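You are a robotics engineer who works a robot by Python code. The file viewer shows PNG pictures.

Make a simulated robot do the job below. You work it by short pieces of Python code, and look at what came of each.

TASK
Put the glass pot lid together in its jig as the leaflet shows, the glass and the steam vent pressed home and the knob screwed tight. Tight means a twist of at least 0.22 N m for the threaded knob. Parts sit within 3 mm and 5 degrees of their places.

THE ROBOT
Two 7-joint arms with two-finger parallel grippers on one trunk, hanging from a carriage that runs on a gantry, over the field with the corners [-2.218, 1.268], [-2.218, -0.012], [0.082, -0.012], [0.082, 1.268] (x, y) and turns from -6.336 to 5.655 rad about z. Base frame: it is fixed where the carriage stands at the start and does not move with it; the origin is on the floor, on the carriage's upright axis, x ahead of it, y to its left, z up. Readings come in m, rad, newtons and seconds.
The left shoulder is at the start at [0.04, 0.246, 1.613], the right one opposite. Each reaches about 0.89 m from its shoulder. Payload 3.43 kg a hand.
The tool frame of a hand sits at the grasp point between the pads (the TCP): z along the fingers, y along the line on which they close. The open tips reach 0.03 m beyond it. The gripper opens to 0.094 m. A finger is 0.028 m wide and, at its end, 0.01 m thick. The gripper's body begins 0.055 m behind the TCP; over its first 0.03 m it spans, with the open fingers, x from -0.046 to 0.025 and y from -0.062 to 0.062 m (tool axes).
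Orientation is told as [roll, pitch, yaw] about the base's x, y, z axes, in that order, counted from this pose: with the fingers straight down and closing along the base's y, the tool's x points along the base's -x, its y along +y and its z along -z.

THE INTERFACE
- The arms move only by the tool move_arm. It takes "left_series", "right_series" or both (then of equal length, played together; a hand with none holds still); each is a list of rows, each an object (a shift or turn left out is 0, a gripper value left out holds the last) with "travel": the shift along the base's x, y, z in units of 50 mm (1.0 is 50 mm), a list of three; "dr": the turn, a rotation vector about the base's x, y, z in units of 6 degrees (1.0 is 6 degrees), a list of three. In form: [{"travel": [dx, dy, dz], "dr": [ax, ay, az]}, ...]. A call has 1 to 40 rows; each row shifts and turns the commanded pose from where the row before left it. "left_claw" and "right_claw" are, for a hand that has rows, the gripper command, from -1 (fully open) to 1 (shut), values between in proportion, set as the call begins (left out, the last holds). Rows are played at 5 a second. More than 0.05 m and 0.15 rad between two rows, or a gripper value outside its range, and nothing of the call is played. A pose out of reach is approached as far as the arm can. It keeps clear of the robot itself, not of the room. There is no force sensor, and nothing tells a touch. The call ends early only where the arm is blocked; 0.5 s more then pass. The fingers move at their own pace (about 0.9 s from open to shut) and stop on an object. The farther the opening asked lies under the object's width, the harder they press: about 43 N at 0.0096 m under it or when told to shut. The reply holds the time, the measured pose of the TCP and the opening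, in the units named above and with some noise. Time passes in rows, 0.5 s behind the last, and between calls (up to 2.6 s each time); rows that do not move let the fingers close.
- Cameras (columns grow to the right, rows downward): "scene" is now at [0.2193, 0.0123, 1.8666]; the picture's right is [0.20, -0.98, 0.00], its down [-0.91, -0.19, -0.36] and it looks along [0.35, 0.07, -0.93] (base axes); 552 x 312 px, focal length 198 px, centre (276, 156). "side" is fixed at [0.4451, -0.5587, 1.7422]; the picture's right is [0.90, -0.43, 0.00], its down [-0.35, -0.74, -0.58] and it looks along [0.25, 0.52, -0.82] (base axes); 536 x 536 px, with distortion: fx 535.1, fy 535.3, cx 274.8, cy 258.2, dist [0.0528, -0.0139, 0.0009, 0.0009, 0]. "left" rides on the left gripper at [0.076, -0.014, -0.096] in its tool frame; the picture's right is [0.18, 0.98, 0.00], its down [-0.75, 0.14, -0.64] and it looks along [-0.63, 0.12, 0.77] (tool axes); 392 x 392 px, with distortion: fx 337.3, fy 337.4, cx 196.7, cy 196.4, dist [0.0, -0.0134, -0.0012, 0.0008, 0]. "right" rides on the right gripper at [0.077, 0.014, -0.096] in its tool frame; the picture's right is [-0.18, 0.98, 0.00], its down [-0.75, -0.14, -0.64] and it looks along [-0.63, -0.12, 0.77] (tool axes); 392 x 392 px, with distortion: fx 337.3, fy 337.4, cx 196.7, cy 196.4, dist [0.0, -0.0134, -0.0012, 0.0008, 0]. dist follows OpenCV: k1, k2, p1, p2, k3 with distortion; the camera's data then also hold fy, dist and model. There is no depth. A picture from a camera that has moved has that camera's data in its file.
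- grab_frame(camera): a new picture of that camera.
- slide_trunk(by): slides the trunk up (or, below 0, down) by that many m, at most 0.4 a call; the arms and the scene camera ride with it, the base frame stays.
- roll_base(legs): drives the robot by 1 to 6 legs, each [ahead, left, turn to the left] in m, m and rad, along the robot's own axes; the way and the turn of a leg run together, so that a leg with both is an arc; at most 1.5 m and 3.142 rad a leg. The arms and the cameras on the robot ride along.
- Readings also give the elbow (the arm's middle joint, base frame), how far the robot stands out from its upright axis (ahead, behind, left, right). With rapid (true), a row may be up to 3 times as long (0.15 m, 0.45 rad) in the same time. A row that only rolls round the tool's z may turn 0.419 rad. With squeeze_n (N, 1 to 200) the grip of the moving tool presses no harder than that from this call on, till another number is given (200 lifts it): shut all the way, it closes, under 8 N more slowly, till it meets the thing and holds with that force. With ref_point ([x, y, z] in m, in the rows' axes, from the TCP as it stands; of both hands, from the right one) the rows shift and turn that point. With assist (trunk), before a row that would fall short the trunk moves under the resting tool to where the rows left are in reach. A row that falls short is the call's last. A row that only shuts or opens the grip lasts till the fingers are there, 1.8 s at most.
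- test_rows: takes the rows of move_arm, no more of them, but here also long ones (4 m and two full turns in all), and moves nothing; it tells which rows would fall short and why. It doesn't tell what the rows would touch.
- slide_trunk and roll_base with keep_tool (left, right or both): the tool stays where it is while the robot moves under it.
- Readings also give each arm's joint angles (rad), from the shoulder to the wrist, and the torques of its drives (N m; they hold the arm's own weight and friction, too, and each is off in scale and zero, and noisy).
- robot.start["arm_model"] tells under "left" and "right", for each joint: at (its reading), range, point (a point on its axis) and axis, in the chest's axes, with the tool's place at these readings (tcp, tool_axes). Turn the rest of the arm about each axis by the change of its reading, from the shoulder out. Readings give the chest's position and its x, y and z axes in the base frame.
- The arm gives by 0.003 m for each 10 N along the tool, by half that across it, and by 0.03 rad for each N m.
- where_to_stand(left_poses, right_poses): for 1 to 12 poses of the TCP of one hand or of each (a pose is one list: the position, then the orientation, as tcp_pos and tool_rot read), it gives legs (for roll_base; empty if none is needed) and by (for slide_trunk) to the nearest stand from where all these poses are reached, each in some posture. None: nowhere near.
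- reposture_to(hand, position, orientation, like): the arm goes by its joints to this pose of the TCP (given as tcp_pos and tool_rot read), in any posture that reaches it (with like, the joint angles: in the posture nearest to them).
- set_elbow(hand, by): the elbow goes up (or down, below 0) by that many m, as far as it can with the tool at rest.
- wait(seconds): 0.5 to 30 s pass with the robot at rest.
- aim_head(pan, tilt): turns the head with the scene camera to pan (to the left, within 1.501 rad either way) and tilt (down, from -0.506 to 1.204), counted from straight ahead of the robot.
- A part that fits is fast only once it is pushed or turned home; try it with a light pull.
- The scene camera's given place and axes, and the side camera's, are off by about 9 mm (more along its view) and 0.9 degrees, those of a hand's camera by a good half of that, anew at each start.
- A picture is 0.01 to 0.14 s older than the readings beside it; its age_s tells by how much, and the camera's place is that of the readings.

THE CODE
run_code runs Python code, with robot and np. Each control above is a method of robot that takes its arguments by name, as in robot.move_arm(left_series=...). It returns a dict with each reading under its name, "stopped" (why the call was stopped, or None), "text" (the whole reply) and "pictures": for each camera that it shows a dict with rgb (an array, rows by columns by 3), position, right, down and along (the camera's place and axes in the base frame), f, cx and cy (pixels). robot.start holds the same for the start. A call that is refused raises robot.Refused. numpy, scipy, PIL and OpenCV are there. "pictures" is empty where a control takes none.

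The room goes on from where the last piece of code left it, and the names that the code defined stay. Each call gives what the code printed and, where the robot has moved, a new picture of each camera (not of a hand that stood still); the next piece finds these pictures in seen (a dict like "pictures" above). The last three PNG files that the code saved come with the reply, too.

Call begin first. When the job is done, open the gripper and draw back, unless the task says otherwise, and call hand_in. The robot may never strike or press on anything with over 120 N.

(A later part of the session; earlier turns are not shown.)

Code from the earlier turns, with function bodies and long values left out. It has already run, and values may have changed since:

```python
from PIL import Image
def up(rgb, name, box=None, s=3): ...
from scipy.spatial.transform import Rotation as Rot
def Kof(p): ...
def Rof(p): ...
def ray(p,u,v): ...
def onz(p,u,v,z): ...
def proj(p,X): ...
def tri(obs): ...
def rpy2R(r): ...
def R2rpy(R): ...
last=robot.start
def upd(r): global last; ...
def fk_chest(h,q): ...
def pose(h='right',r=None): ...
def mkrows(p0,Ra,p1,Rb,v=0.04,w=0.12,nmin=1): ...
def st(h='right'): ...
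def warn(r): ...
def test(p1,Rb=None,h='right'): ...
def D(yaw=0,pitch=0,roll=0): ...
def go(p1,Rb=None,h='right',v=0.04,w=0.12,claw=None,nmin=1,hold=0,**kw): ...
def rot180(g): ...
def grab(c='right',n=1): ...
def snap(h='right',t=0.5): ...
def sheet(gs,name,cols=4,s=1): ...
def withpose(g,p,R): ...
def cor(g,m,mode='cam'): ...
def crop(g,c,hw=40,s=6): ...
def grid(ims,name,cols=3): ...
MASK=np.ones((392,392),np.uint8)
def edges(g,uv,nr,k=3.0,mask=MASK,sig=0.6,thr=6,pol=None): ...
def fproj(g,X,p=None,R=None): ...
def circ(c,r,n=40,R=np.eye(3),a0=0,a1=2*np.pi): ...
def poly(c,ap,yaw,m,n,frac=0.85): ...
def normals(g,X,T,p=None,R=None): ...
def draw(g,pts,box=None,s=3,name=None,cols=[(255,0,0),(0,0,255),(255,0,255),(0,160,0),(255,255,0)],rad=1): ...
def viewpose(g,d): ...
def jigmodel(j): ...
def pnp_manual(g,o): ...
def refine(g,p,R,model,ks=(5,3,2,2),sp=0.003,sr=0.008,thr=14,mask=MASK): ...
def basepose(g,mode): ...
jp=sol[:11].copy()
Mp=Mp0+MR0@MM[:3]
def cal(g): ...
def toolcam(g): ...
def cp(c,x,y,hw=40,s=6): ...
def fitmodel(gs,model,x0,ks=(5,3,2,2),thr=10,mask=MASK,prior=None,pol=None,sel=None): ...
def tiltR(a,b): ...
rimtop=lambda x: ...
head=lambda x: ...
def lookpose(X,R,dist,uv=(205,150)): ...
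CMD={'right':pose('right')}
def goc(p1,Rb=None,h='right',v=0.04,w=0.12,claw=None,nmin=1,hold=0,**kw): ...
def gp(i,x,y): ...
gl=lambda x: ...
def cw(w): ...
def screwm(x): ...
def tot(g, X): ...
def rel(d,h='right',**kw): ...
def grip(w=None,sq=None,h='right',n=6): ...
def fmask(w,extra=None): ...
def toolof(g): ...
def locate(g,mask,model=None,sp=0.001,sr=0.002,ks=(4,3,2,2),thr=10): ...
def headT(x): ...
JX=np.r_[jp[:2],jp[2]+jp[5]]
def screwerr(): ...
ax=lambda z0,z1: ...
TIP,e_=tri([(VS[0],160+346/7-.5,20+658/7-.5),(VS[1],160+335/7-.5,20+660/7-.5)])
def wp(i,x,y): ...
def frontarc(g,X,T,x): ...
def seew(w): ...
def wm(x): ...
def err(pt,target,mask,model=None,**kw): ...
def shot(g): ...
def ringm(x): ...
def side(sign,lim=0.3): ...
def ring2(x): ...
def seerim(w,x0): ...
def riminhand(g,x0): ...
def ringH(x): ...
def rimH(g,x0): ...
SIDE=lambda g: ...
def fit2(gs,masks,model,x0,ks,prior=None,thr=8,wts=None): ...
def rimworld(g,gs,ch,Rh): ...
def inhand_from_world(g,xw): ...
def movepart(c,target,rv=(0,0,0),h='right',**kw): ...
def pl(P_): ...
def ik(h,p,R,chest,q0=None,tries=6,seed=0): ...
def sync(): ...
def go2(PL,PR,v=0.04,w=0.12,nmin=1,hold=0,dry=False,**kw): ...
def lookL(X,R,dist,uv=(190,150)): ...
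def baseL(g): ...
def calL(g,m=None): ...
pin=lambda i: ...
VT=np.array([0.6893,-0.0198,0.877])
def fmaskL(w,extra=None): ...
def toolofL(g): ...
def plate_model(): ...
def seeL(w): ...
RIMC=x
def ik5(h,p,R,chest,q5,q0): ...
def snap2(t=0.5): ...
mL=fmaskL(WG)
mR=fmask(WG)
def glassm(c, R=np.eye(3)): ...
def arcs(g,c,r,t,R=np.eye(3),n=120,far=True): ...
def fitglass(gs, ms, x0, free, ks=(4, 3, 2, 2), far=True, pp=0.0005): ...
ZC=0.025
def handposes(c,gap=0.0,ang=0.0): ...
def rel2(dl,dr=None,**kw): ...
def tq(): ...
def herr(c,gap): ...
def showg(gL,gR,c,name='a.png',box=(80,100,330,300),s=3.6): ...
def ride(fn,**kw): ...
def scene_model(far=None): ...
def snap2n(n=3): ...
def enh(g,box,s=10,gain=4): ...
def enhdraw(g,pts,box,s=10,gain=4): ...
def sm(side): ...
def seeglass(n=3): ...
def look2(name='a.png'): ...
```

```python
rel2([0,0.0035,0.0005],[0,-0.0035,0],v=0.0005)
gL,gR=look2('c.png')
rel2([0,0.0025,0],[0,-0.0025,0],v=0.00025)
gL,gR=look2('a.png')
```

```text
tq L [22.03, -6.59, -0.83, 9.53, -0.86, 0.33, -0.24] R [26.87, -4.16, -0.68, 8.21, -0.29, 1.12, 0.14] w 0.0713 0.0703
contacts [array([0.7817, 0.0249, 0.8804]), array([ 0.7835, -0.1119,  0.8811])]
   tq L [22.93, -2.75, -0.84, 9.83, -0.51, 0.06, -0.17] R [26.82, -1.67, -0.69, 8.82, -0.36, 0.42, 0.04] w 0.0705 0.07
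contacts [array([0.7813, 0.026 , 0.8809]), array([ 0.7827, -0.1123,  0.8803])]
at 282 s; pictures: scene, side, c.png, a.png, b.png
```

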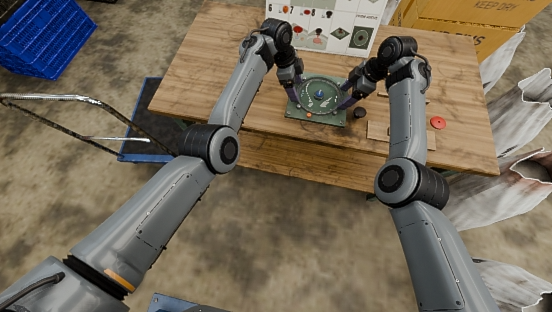

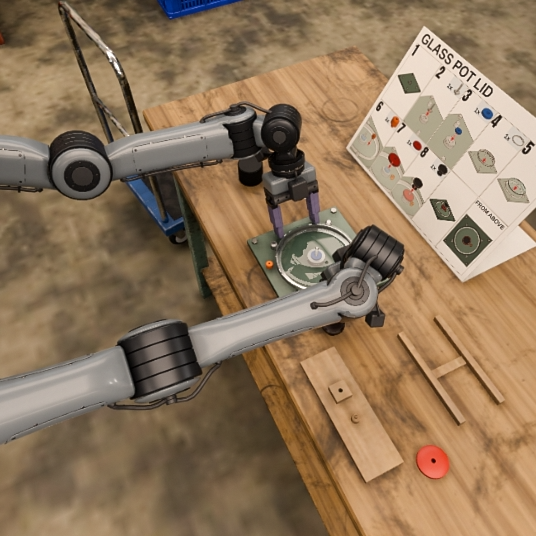

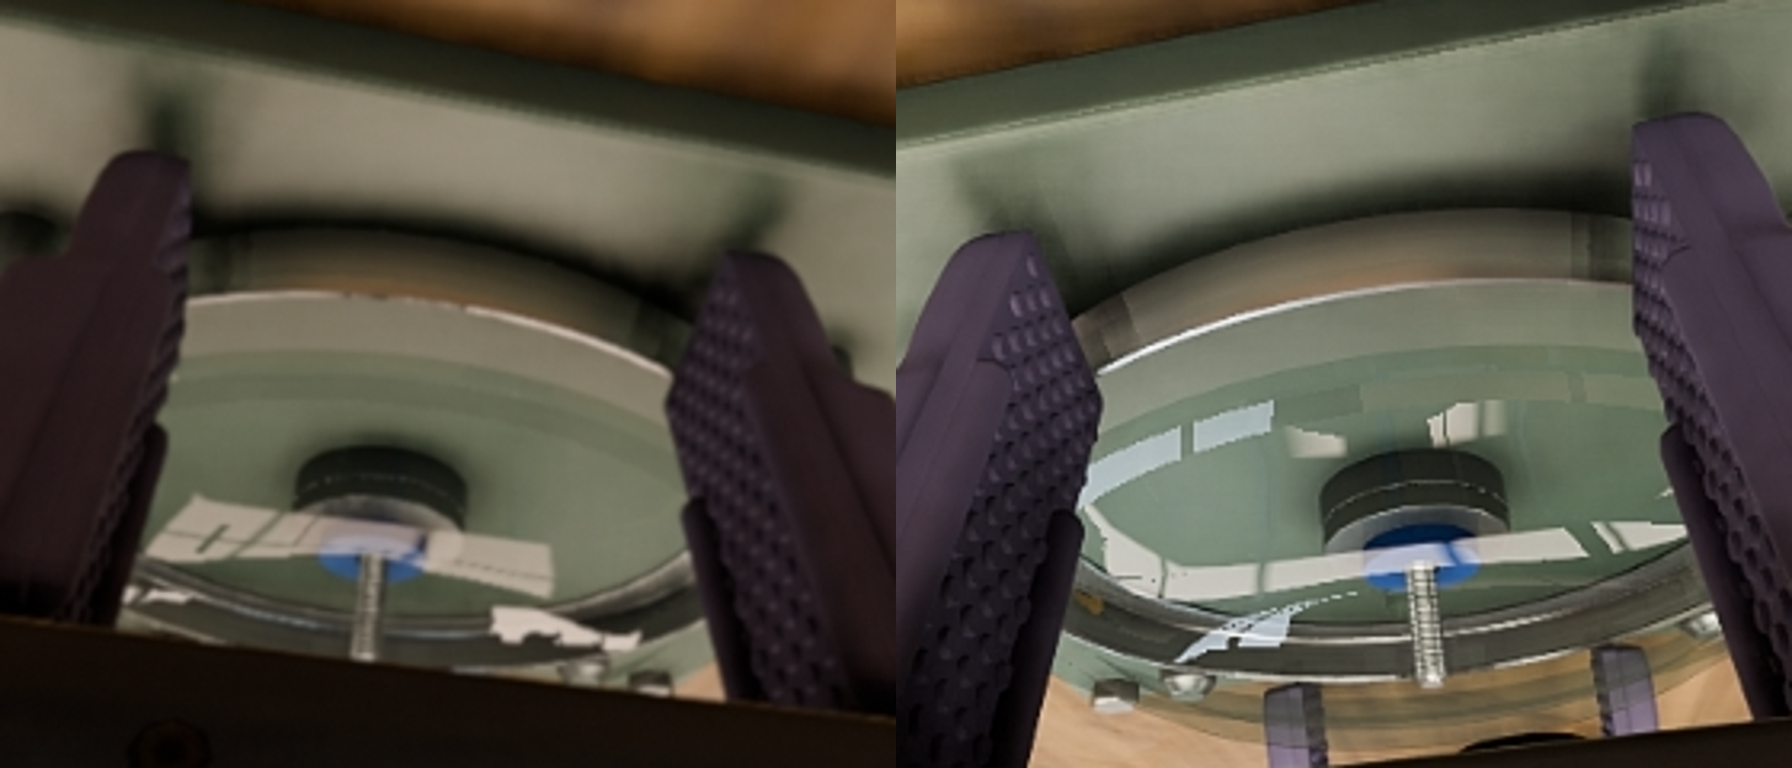

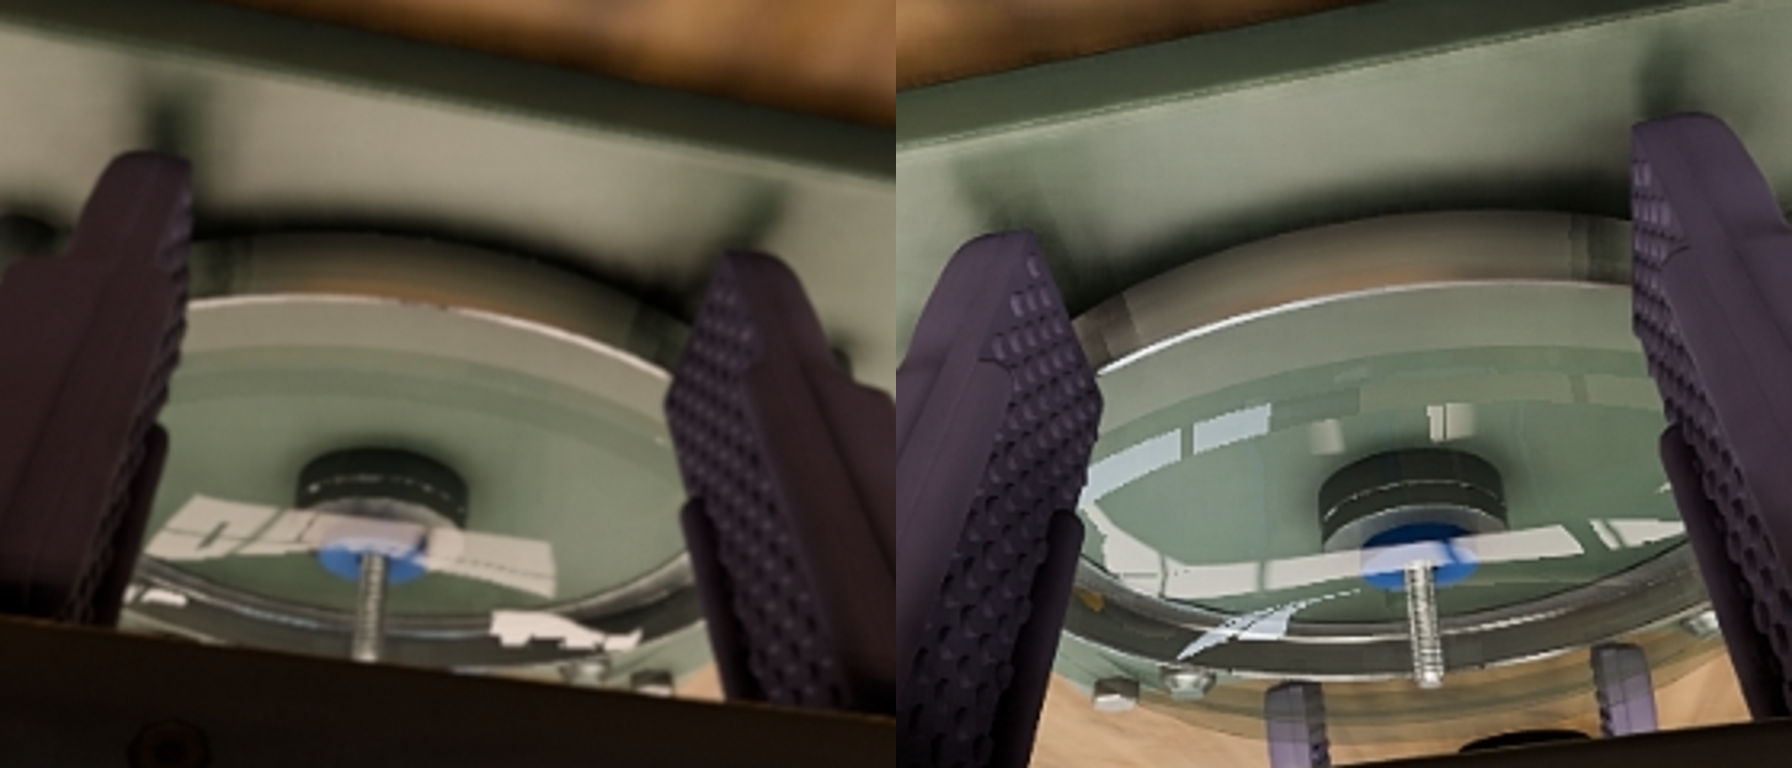

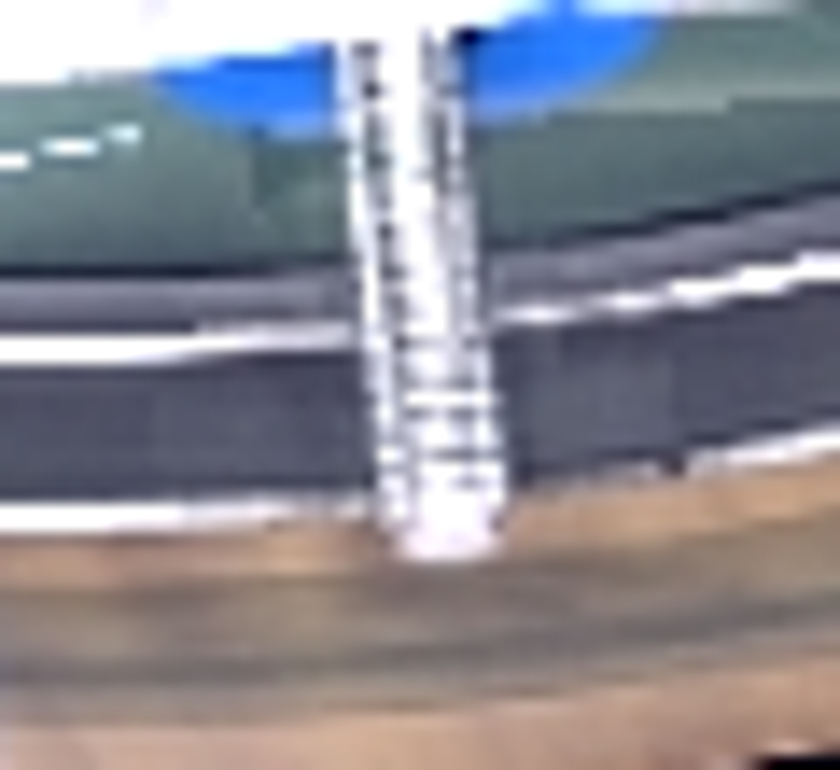

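```python
rel2([0,0.0055,0],[0,-0.0055,0],v=0.00022)
gL,gR=look2('a.png')
```

```text
tq L [22.44, -2.06, -0.66, 9.73, -0.41, 0.01, -0.16] R [26.09, -0.93, -0.77, 8.99, -0.28, 0.18, -0.04] w 0.0705 0.0699
contacts [array([0.7816, 0.0301, 0.8812]), array([ 0.7834, -0.1169,  0.8813])]
at 287 s; pictures: scene, right, left, side, a.png, b.png
```

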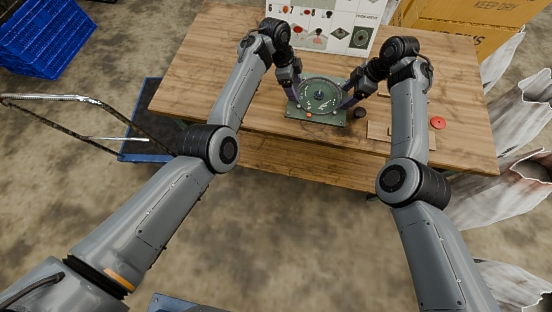

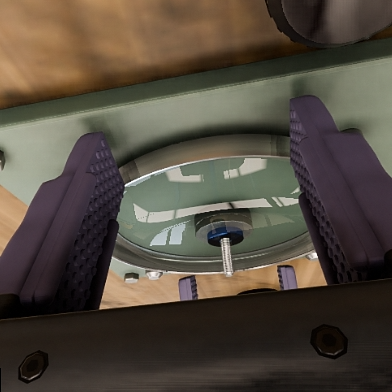

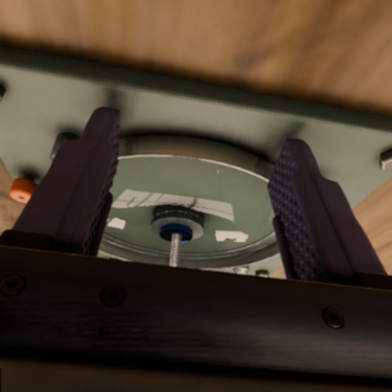

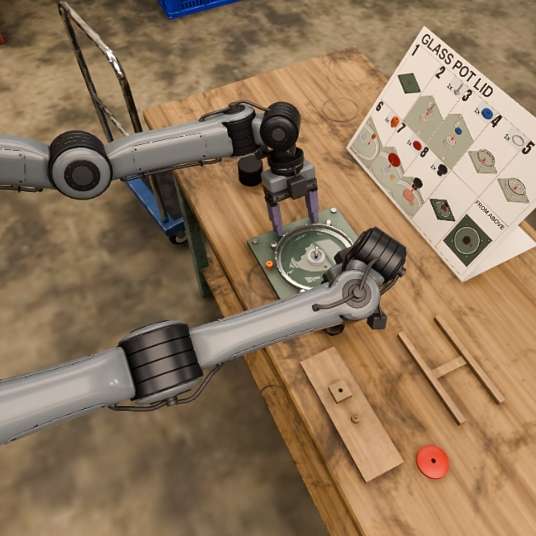

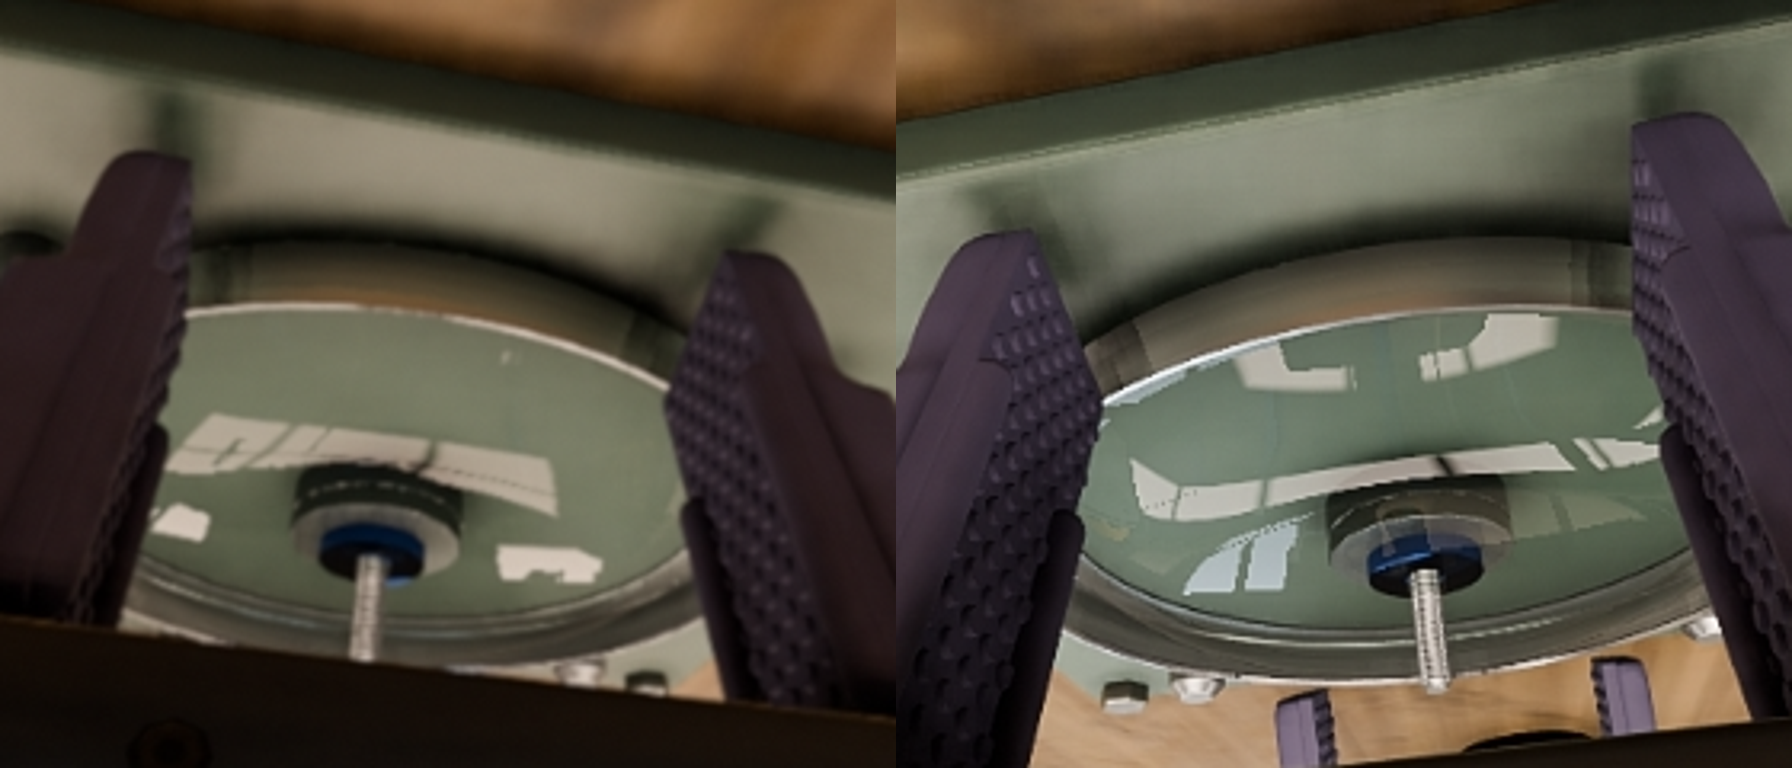

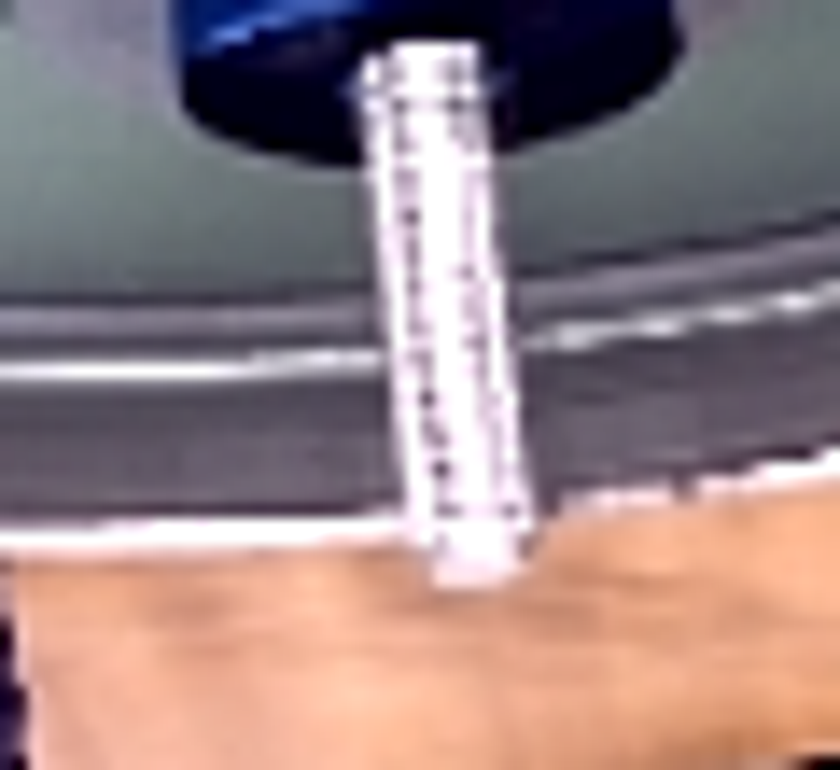

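```python
rel2([0,0.004,0.01],[0,-0.004,0.01],v=0.003)
rel2([0,0.02,0.05],[0,-0.02,0.05],v=0.015)
r=upd(robot.slide_trunk(by=0.2)); warn(r); sync()
A=([0.72,0.25,1.10],D(-20,-15)); B=([0.70,-0.33,1.08],D(-45,-10))
go2(A,(B[0],D(10,-15)),dry=True)
if go2(A,([0.76,-0.30,1.09],D(10,-15))):
    go2(A,([0.72,-0.36,1.06],D(-60,-10)))
st('left'); st('right')
```

```text
every row is in reach
left t 298.9 p [0.7213 0.2499 1.1013] rpy [  0.1 -14.9 -20.1] w 0.0705 q [0.613, -0.028, 0.065, 1.438, 0.161, -1.81, -0.55] elb [0.3396, 0.2305, 1.1468] chest [0.0819, -0.0067, 1.4066]
right t 298.9 p [ 0.7197 -0.3595  1.0605] rpy [  0.1 -10.3 -60.2] w 0.0699 q [0.668, 0.194, -0.119, 1.218, 0.326, -1.796, 0.721] elb [0.3554, -0.3129, 1.1643] chest [0.0819, -0.0067, 1.4066]
at 299 s; pictures: scene, right, left, side
```

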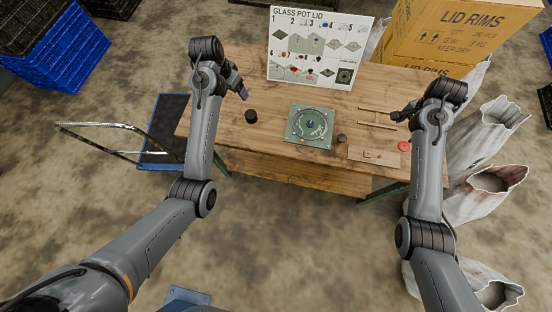

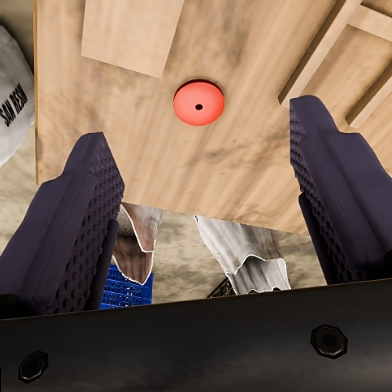

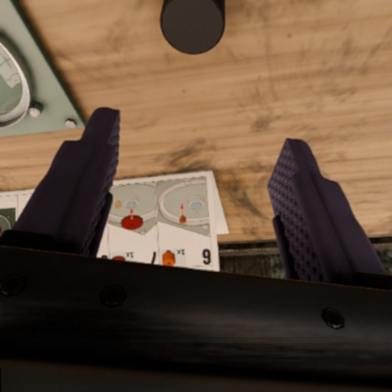

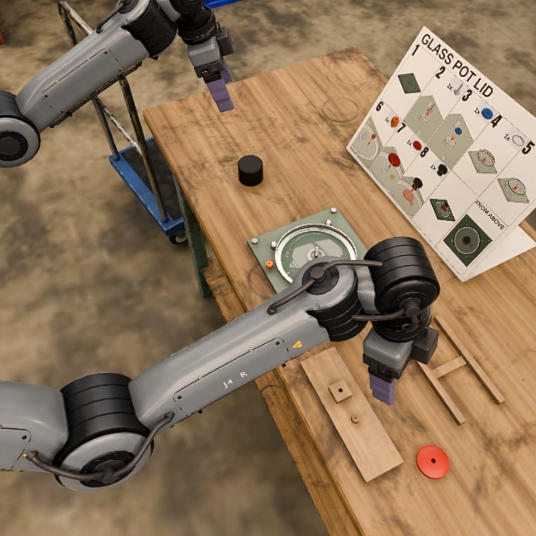

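```python
r=upd(robot.roll_base(legs=[[0,0,0.62]])); warn(r); sync(); st('left'); st('right')
VP=[]
for X_,R,d,uv in [(JX,D(-15,-5),.24,(205,140)),(JX,D(-90,-5),.24,(205,140)),(JX,D(-130,-10),.22,(205,130)),(JX,D(-50,-30),.2,(205,90))]:
    p=lookpose(X_,R,d,uv)
    t=robot.test_rows(right_series=mkrows(*CMD['right'],p,R))['text']
    if 'every row' not in t: print('skip',p,t[:120]); continue
    goc(p,R,claw=-1); VP.append(locate(cal(snap()),MASK,plate_model())); print(VP[-1]['d'],VP[-1]['md'])
grid([draw(g,[],(50,10,350,270),2.7) for g in VP],'a.png',2)
```

```text
left t 301.1 p [0.4536 0.5728 1.1017] rpy [  0.2 -14.9  15.3] w 0.0705 q [0.613, -0.03, 0.065, 1.438, 0.161, -1.81, -0.55] elb [0.1543, 0.3408, 1.1497] chest [0.0822, -0.0069, 1.4066]
right t 301.1 p [0.8073 0.0762 1.0609] rpy [  0.  -10.4 -24.5] w 0.0699 q [0.668, 0.195, -0.119, 1.218, 0.325, -1.796, 0.719] elb [0.4829, -0.0959, 1.1644] chest [0.0822, -0.0069, 1.4066]
[-0.0003  0.0001 -0.0003 -0.0006  0.0008  0.0005] 0.10307637242956759
[-0.0006  0.0005 -0.0001 -0.0004 -0.0004 -0.0008] 0.10597664580781908
[ 0.0007 -0.0002 -0.0011 -0.001   0.0023 -0.0015] 0.11038678025624776
[ 0.0003 -0.0004 -0.0007 -0.0007  0.0004  0.0002] 0.15772154241698408
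at 311 s; pictures: scene, right, left, side, a.png
```

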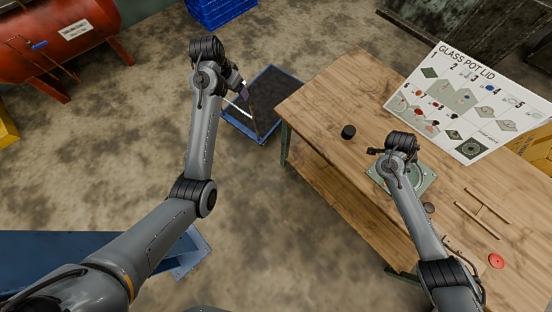

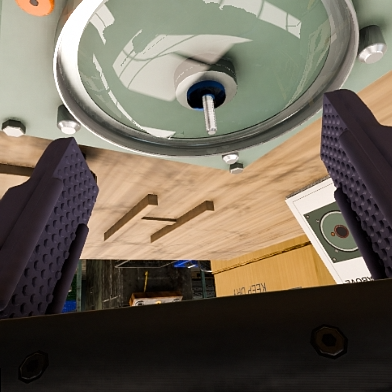

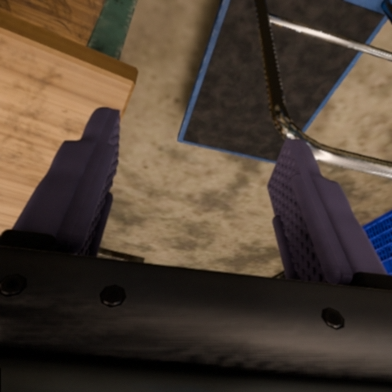

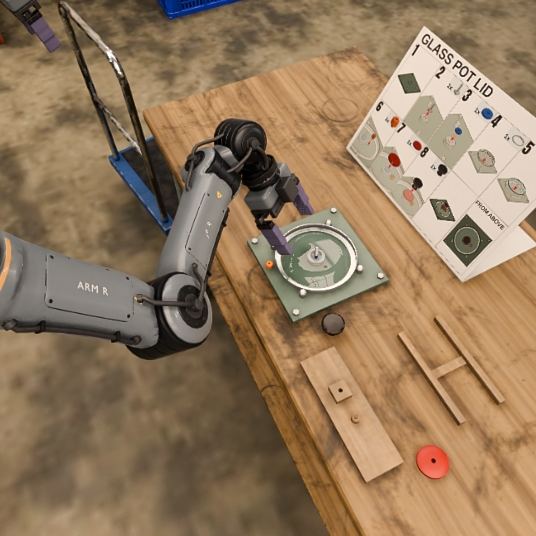

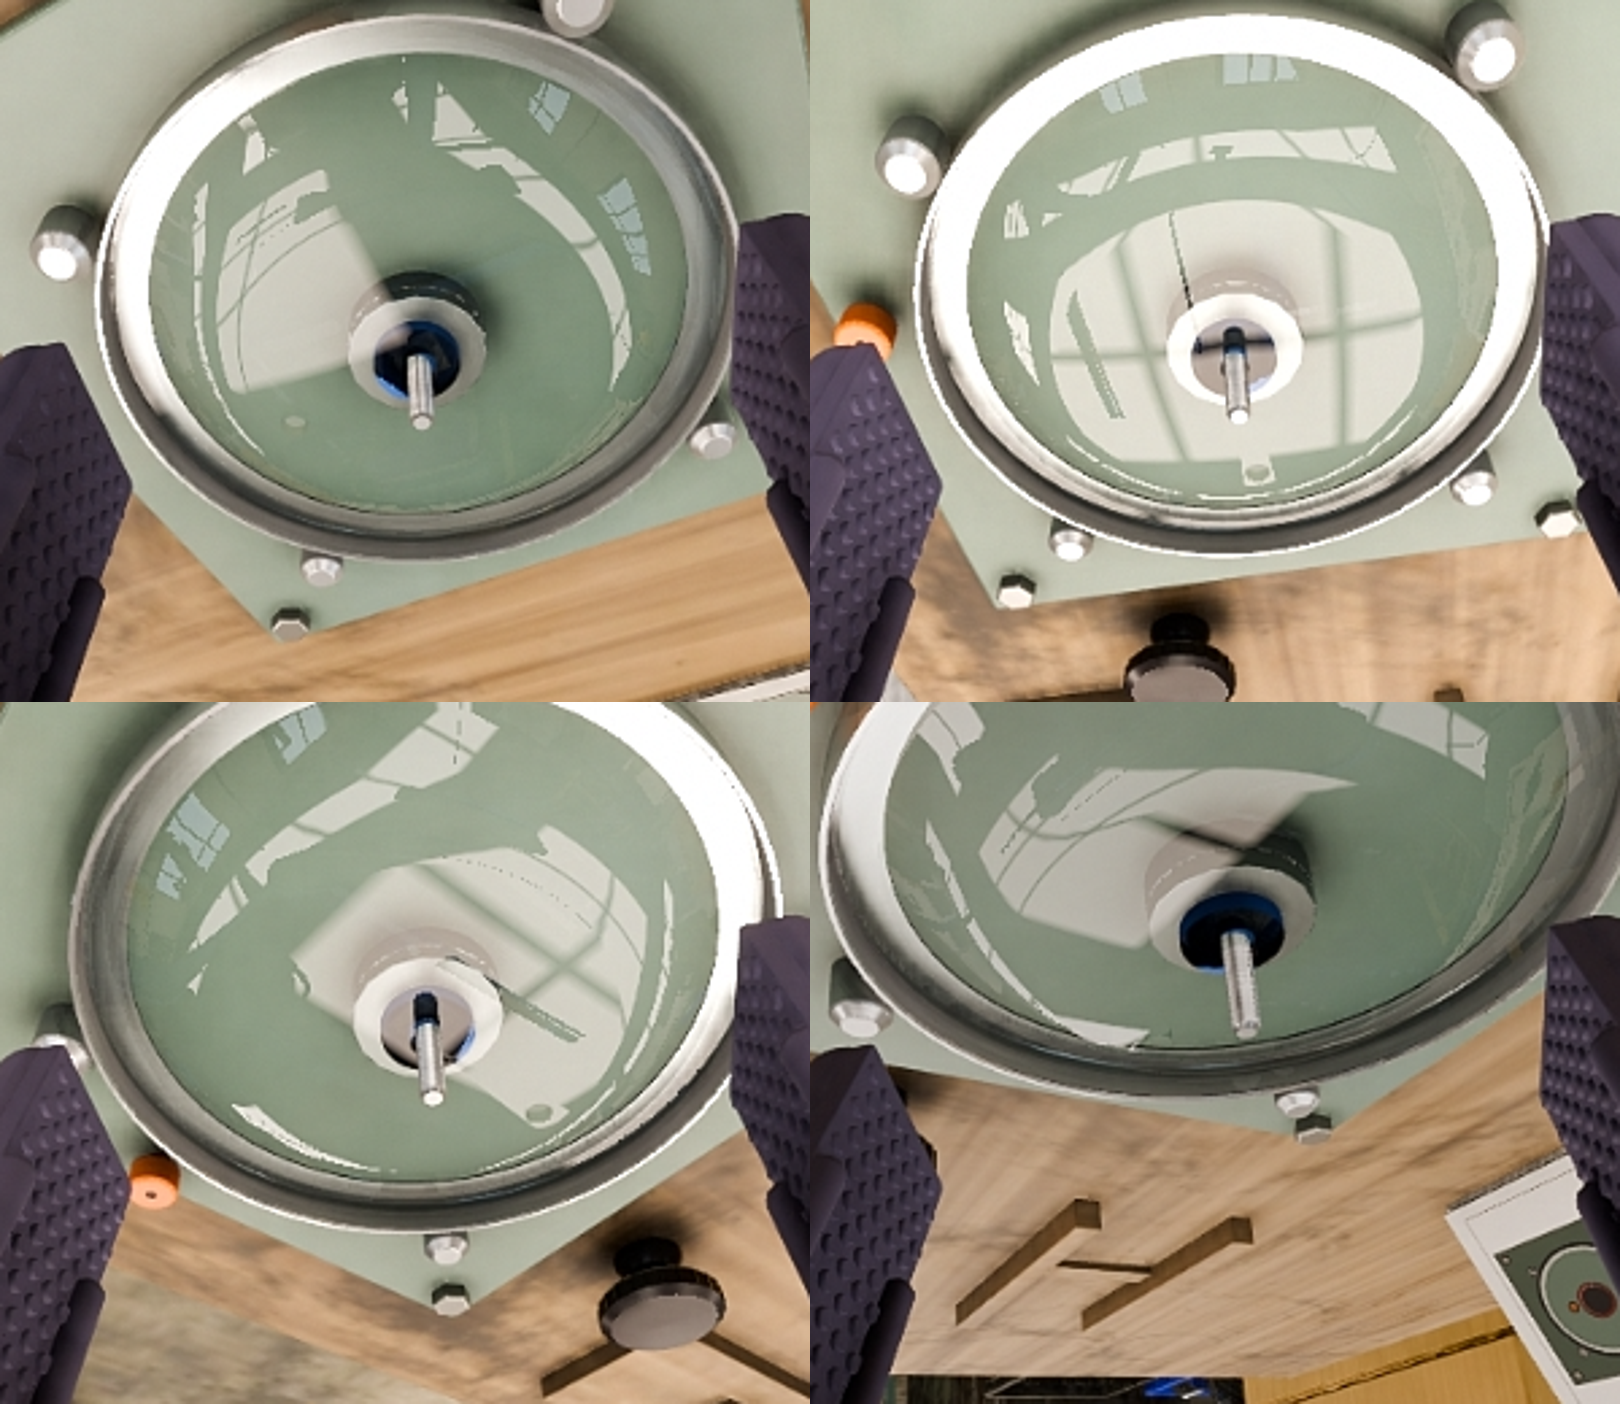

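```python
def pp(i,x,y): return (VP[i],50+x/2.7-.5,10+y/2.7-.5)
x,md,M=fitmodel(VP[:3],lambda x:circ(x[:3],x[3],90),[*RIMC,0.8632,0.0699],ks=(3,2,1.5)); print('ledge',x,md); RIMC=x[:2]
print('tip',tri([pp(0,422,422),pp(1,1239-810,416),pp(2,432,1098-702),pp(3,1248-810,1029-702)]))
vh,e_=tri([pp(0,295,422),pp(1,1259-810,472),pp(2,540,1113-702)]); print('vent hole',vh,e_,vh-JX,np.degrees(np.arctan2(*(vh-JX)[1::-1])))
ims=[]
for i,(x_,y_) in enumerate([(295,422),(449,472),(540,411)]):
    u,v=pp(i,x_,y_)[1:]; u,v=int(u),int(v); ims.append(enhdraw(VP[i],[],(u-16,v-16,u+16,v+16),16,2.5)); print(u-16,v-16)
grid(ims,'a.png',3)
grid([draw(VP[i],[],(170,100,250,180),7) for i in range(4)],'b.png',2)
```

```text
ledge [ 0.7815 -0.0414  0.8633  0.0697] 0.1087810540436971
tip (array([ 0.7817, -0.0416,  0.8997]), [array([ 0.2, -0.3]), array([-0. , -0.2]), array([ 0.2, -0.3]), array([-0.4,  0.8])])
vent hole [ 0.7821 -0.0783  0.8811] [array([-0.4,  0.9]), array([-0.5, -0.2]), array([-0.3, -0.5])] [ 0.0004 -0.0361  0.0077] -89.40986039723438
142 149
199 168
233 145
at 311 s; pictures: a.png, b.png
```

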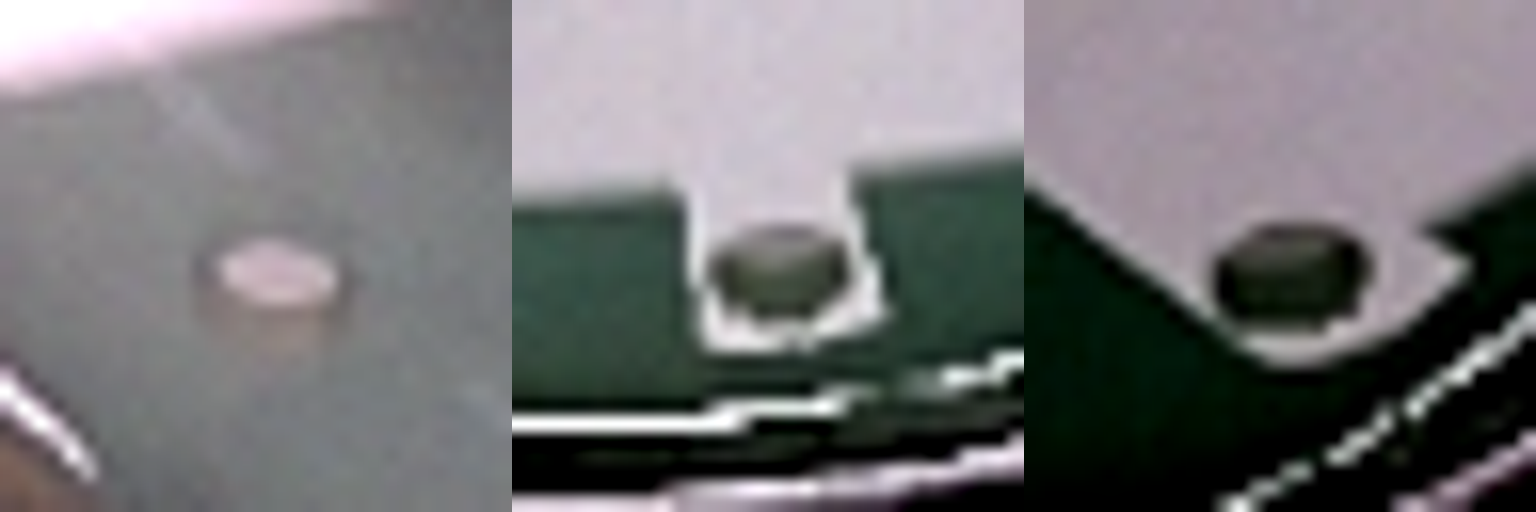

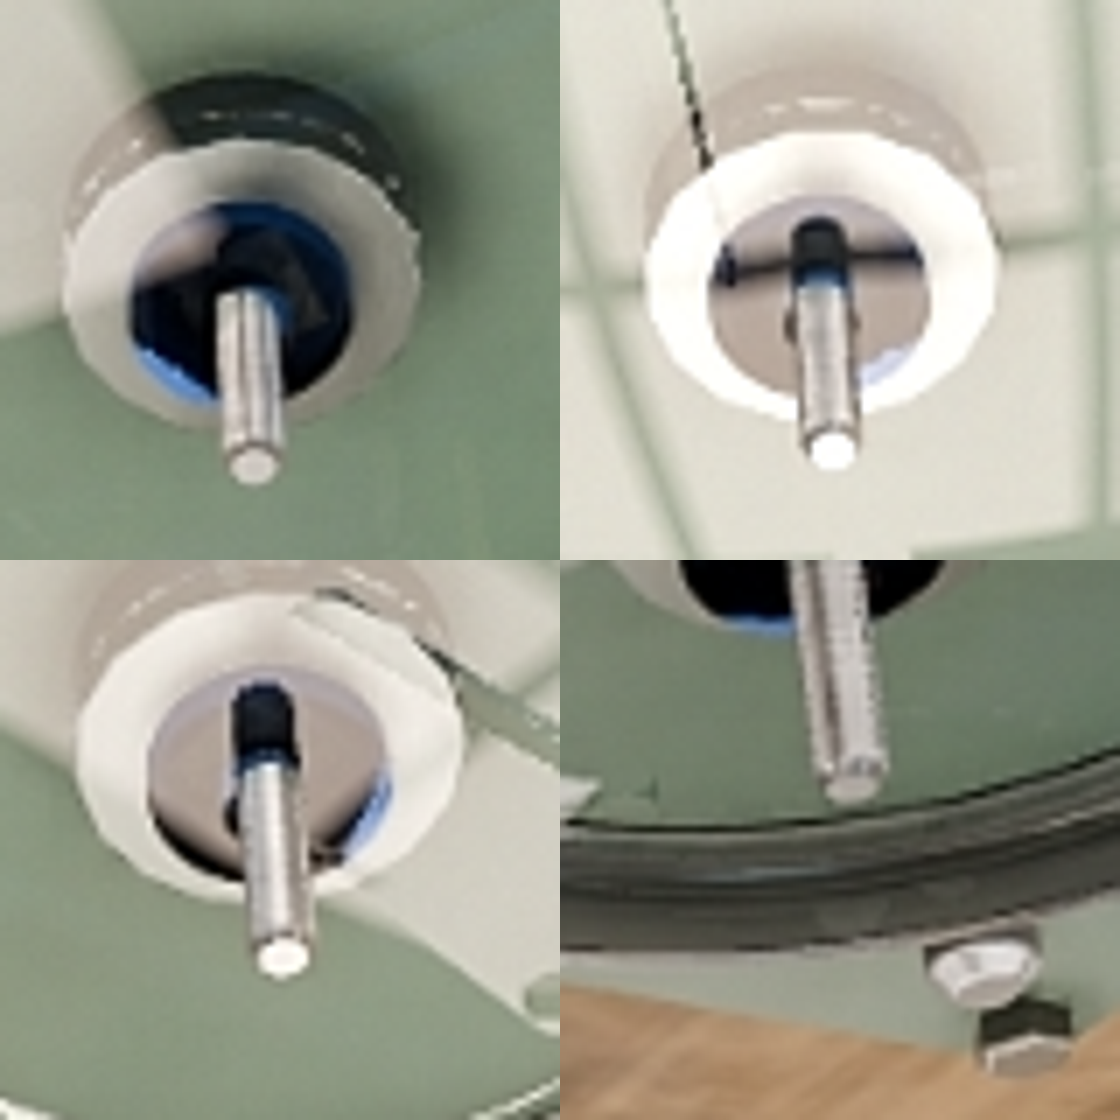

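```python
def jac(h,q):
    p0,R0_,_=fk_chest(h,q); J=np.zeros((6,7))
    for i in range(7):
        d=np.array(q,float); d[i]+=1e-5; p,R,_=fk_chest(h,d); J[:3,i]=(p-p0)/1e-5; J[3:,i]=Rot.from_matrix(R@R0_.T).as_rotvec()/1e-5
    return J
def tqavg(h='right',n=3):
    T=[]
    for i in range(n): T.append(upd(robot.wait(seconds=0.5))[h+'_joint torques'])
    return np.mean(T,0)
def force(T0,h='right',n=1):
    dT=(tqavg(h,n)-T0); J=jac(h,last[h+'_joint angles']); W=1/np.array([.4,.4,.3,.3,.1,.1,.1])
    F=np.linalg.lstsq((J[:3].T*W[:,None]),dT*W,rcond=None)[0]
    return np.array(last['chest axes']).T@F,dT
Rq=D(-90); ctr=np.array([0.7817,-0.0417,0.8813+0.03])
goc(ctr+[0,0,0.04],Rq,claw=cw(0.04))
g=locate(cal(snap()),fmask(0.04),plate_model()); p,R=toolof(g); print((p-ctr)*1e3)
rel(ctr+[0,0,0.003]-p,v=0.008)
T0=tqavg(); ims=[]
def state():
    g=locate(cal(snap()),fmask(0.04),plate_model()); p,R=toolof(g); F,dT=force(T0)
    print('tcp-ctr',((p-ctr)*1e3).round(1),'read z',round((g['tp'][2]-ctr[2])*1e3,1),'cmd z',round((CMD['right'][0][2]-ctr[2])*1e3,1),'F',F.round(1)); ims.append(draw(g,[],(130,80,280,200),3.4)); return g,p,F
g,p,F=state()
for k in range(4):
    if not rel([0,0,-0.003],v=0.001): break
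    g,p,F=state()
grid(ims,'a.png',3)
```

```text
[-1.4242  2.2701 40.6365]
tcp-ctr [ 0.2 -1.2  3.5] read z 2.4 cmd z 2.4 F [-0.6 -0.2  0.8]
tcp-ctr [ 0.4 -1.3  0.9] read z 0.8 cmd z -0.6 F [-0.2 -0.  -1.9]
tcp-ctr [ 1.4 -1.7  0.8] read z 0.3 cmd z -3.6 F [ 2.4  1.1 -9.8]
tcp-ctr [ 1.4 -1.8  0.7] read z 0.3 cmd z -6.6 F [  7.7   1.5 -20.2]
tcp-ctr [ 2.6 -1.8  0.6] read z -0.2 cmd z -9.6 F [  8.2   1.8 -25.1]
at 326 s; pictures: scene, right, side, a.png
```

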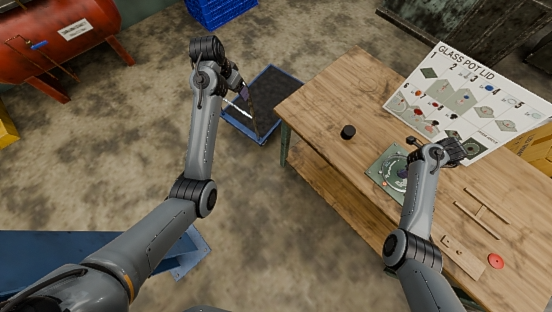

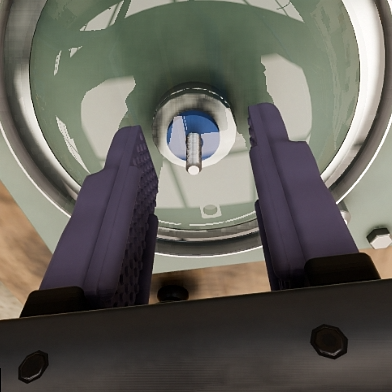

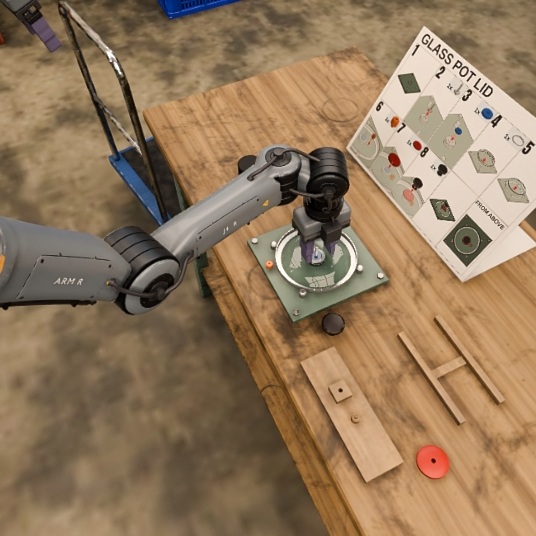

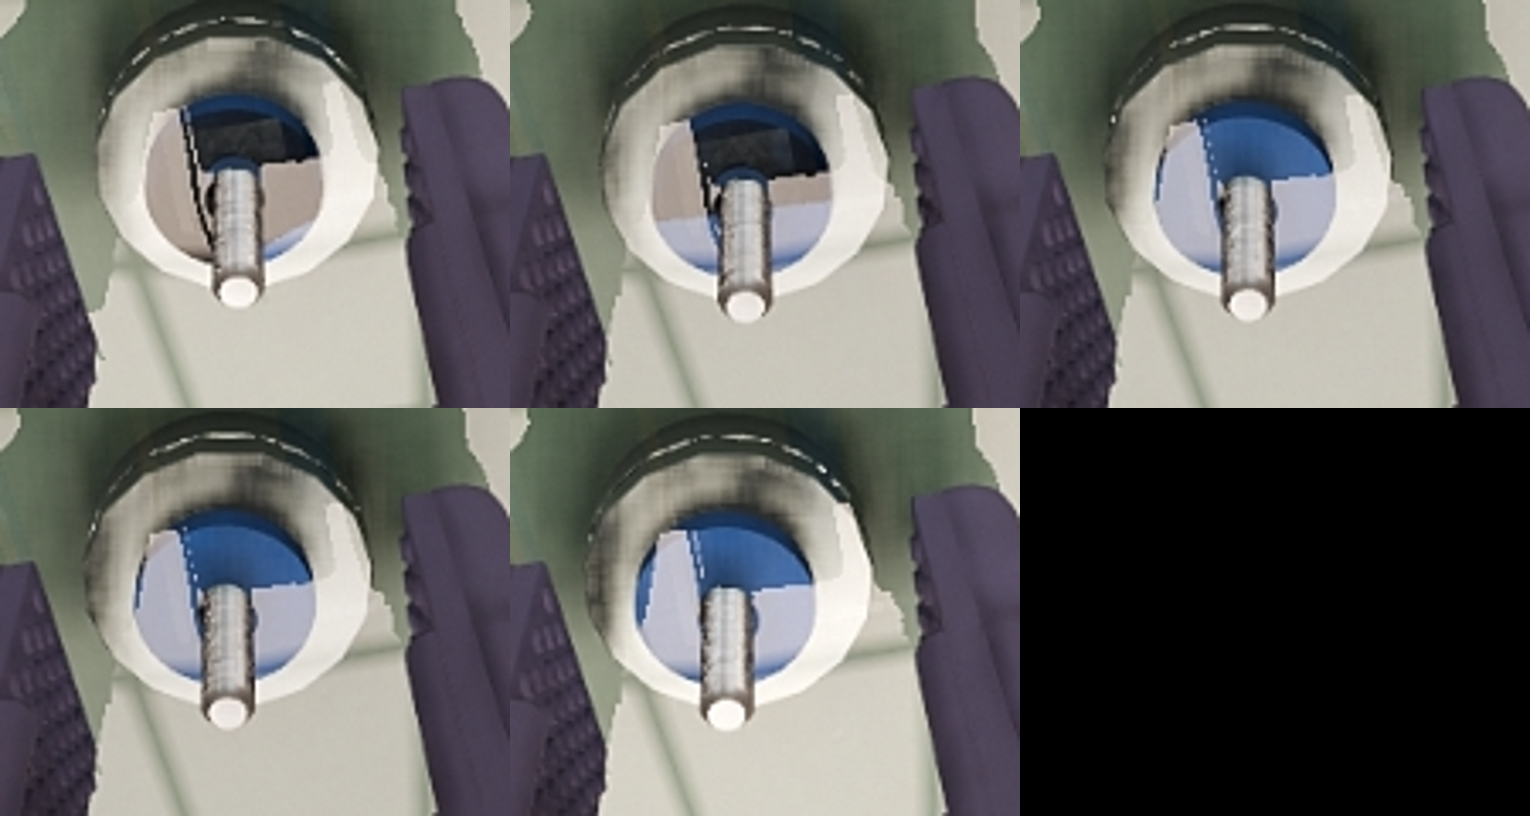

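```python
ims=[]
rel([-0.003,0,-0.003],v=0.001); g,p,F=state()
if F[2]>-35:
    rel([-0.001,0,-0.002],v=0.001); g,p,F=state()
rel([0.002,0,0.012],v=0.002); g,p,F=state()
rel([0,0,0.008],v=0.002); g,p,F=state()
grid(ims,'a.png',4)
```

```text
tcp-ctr [ 2.6 -1.7  0.6] read z -0.2 cmd z -12.6 F [  4.9   3.5 -29.2]
tcp-ctr [ 2.6 -1.8  0.6] read z -0.2 cmd z -14.6 F [  6.5   4.  -34.5]
tcp-ctr [ 0.  -1.3  1. ] read z 1.3 cmd z -2.6 F [-1.7  0.6 -7.7]
tcp-ctr [-2.1 -1.2  4.9] read z 5.3 cmd z 5.4 F [-0.3  0.3 -0.3]
at 335 s; pictures: scene, right, side
```

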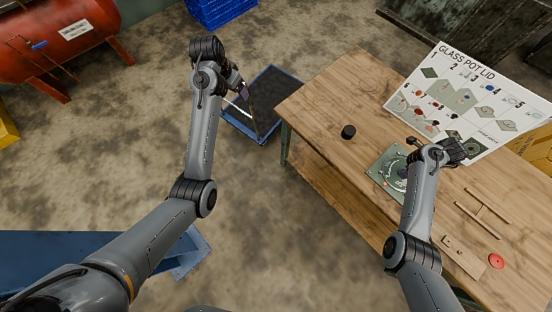

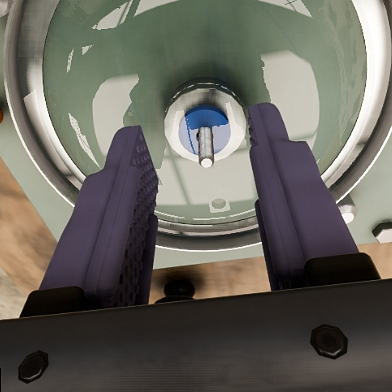

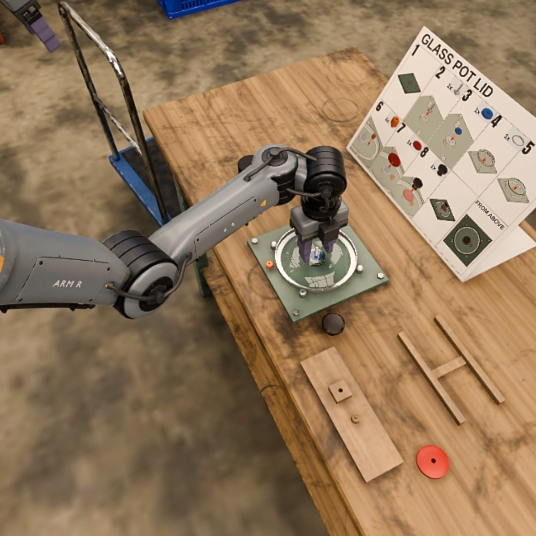

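```python
rel([0,0,0.05],v=0.015)
goc([0.72,-0.02,0.96],D(-13,-15),claw=-1)
VV=[]
for R,d,uv in [(D(-13,-15),.19,(205,100)),(D(-13,-52),.19,(205,70))]:
    p=lookpose(VT-[0,0,0.008],R,d,uv); print(p,p+R@Mp)
    t=robot.test_rows(right_series=mkrows(*CMD['right'],p,R))['text']
    if 'every row' not in t or p[2]<0.925: print('skip',p,t[:120]); continue
    goc(p,R,v=0.02); VV.append(locate(cal(snap()),MASK,plate_model())); print(VV[-1]['d'],VV[-1]['md'])
grid([crop(g,proj(g,VT-[0,0,0.008]),30,12) for g in VV],'a.png',2)
```

```text
[ 0.6613 -0.0153  0.9506] [0.5752 0.0166 1.0165]
[ 0.0003  0.0004 -0.0006  0.0013 -0.0008 -0.0005] 0.16480428785386927
[ 0.6224 -0.0089  0.9316] [0.5156 0.0278 0.9294]
[ 0.0026 -0.0009 -0.0007  0.0016 -0.0033 -0.0005] 0.2065364418673477
at 342 s; pictures: scene, right, side, a.png
```

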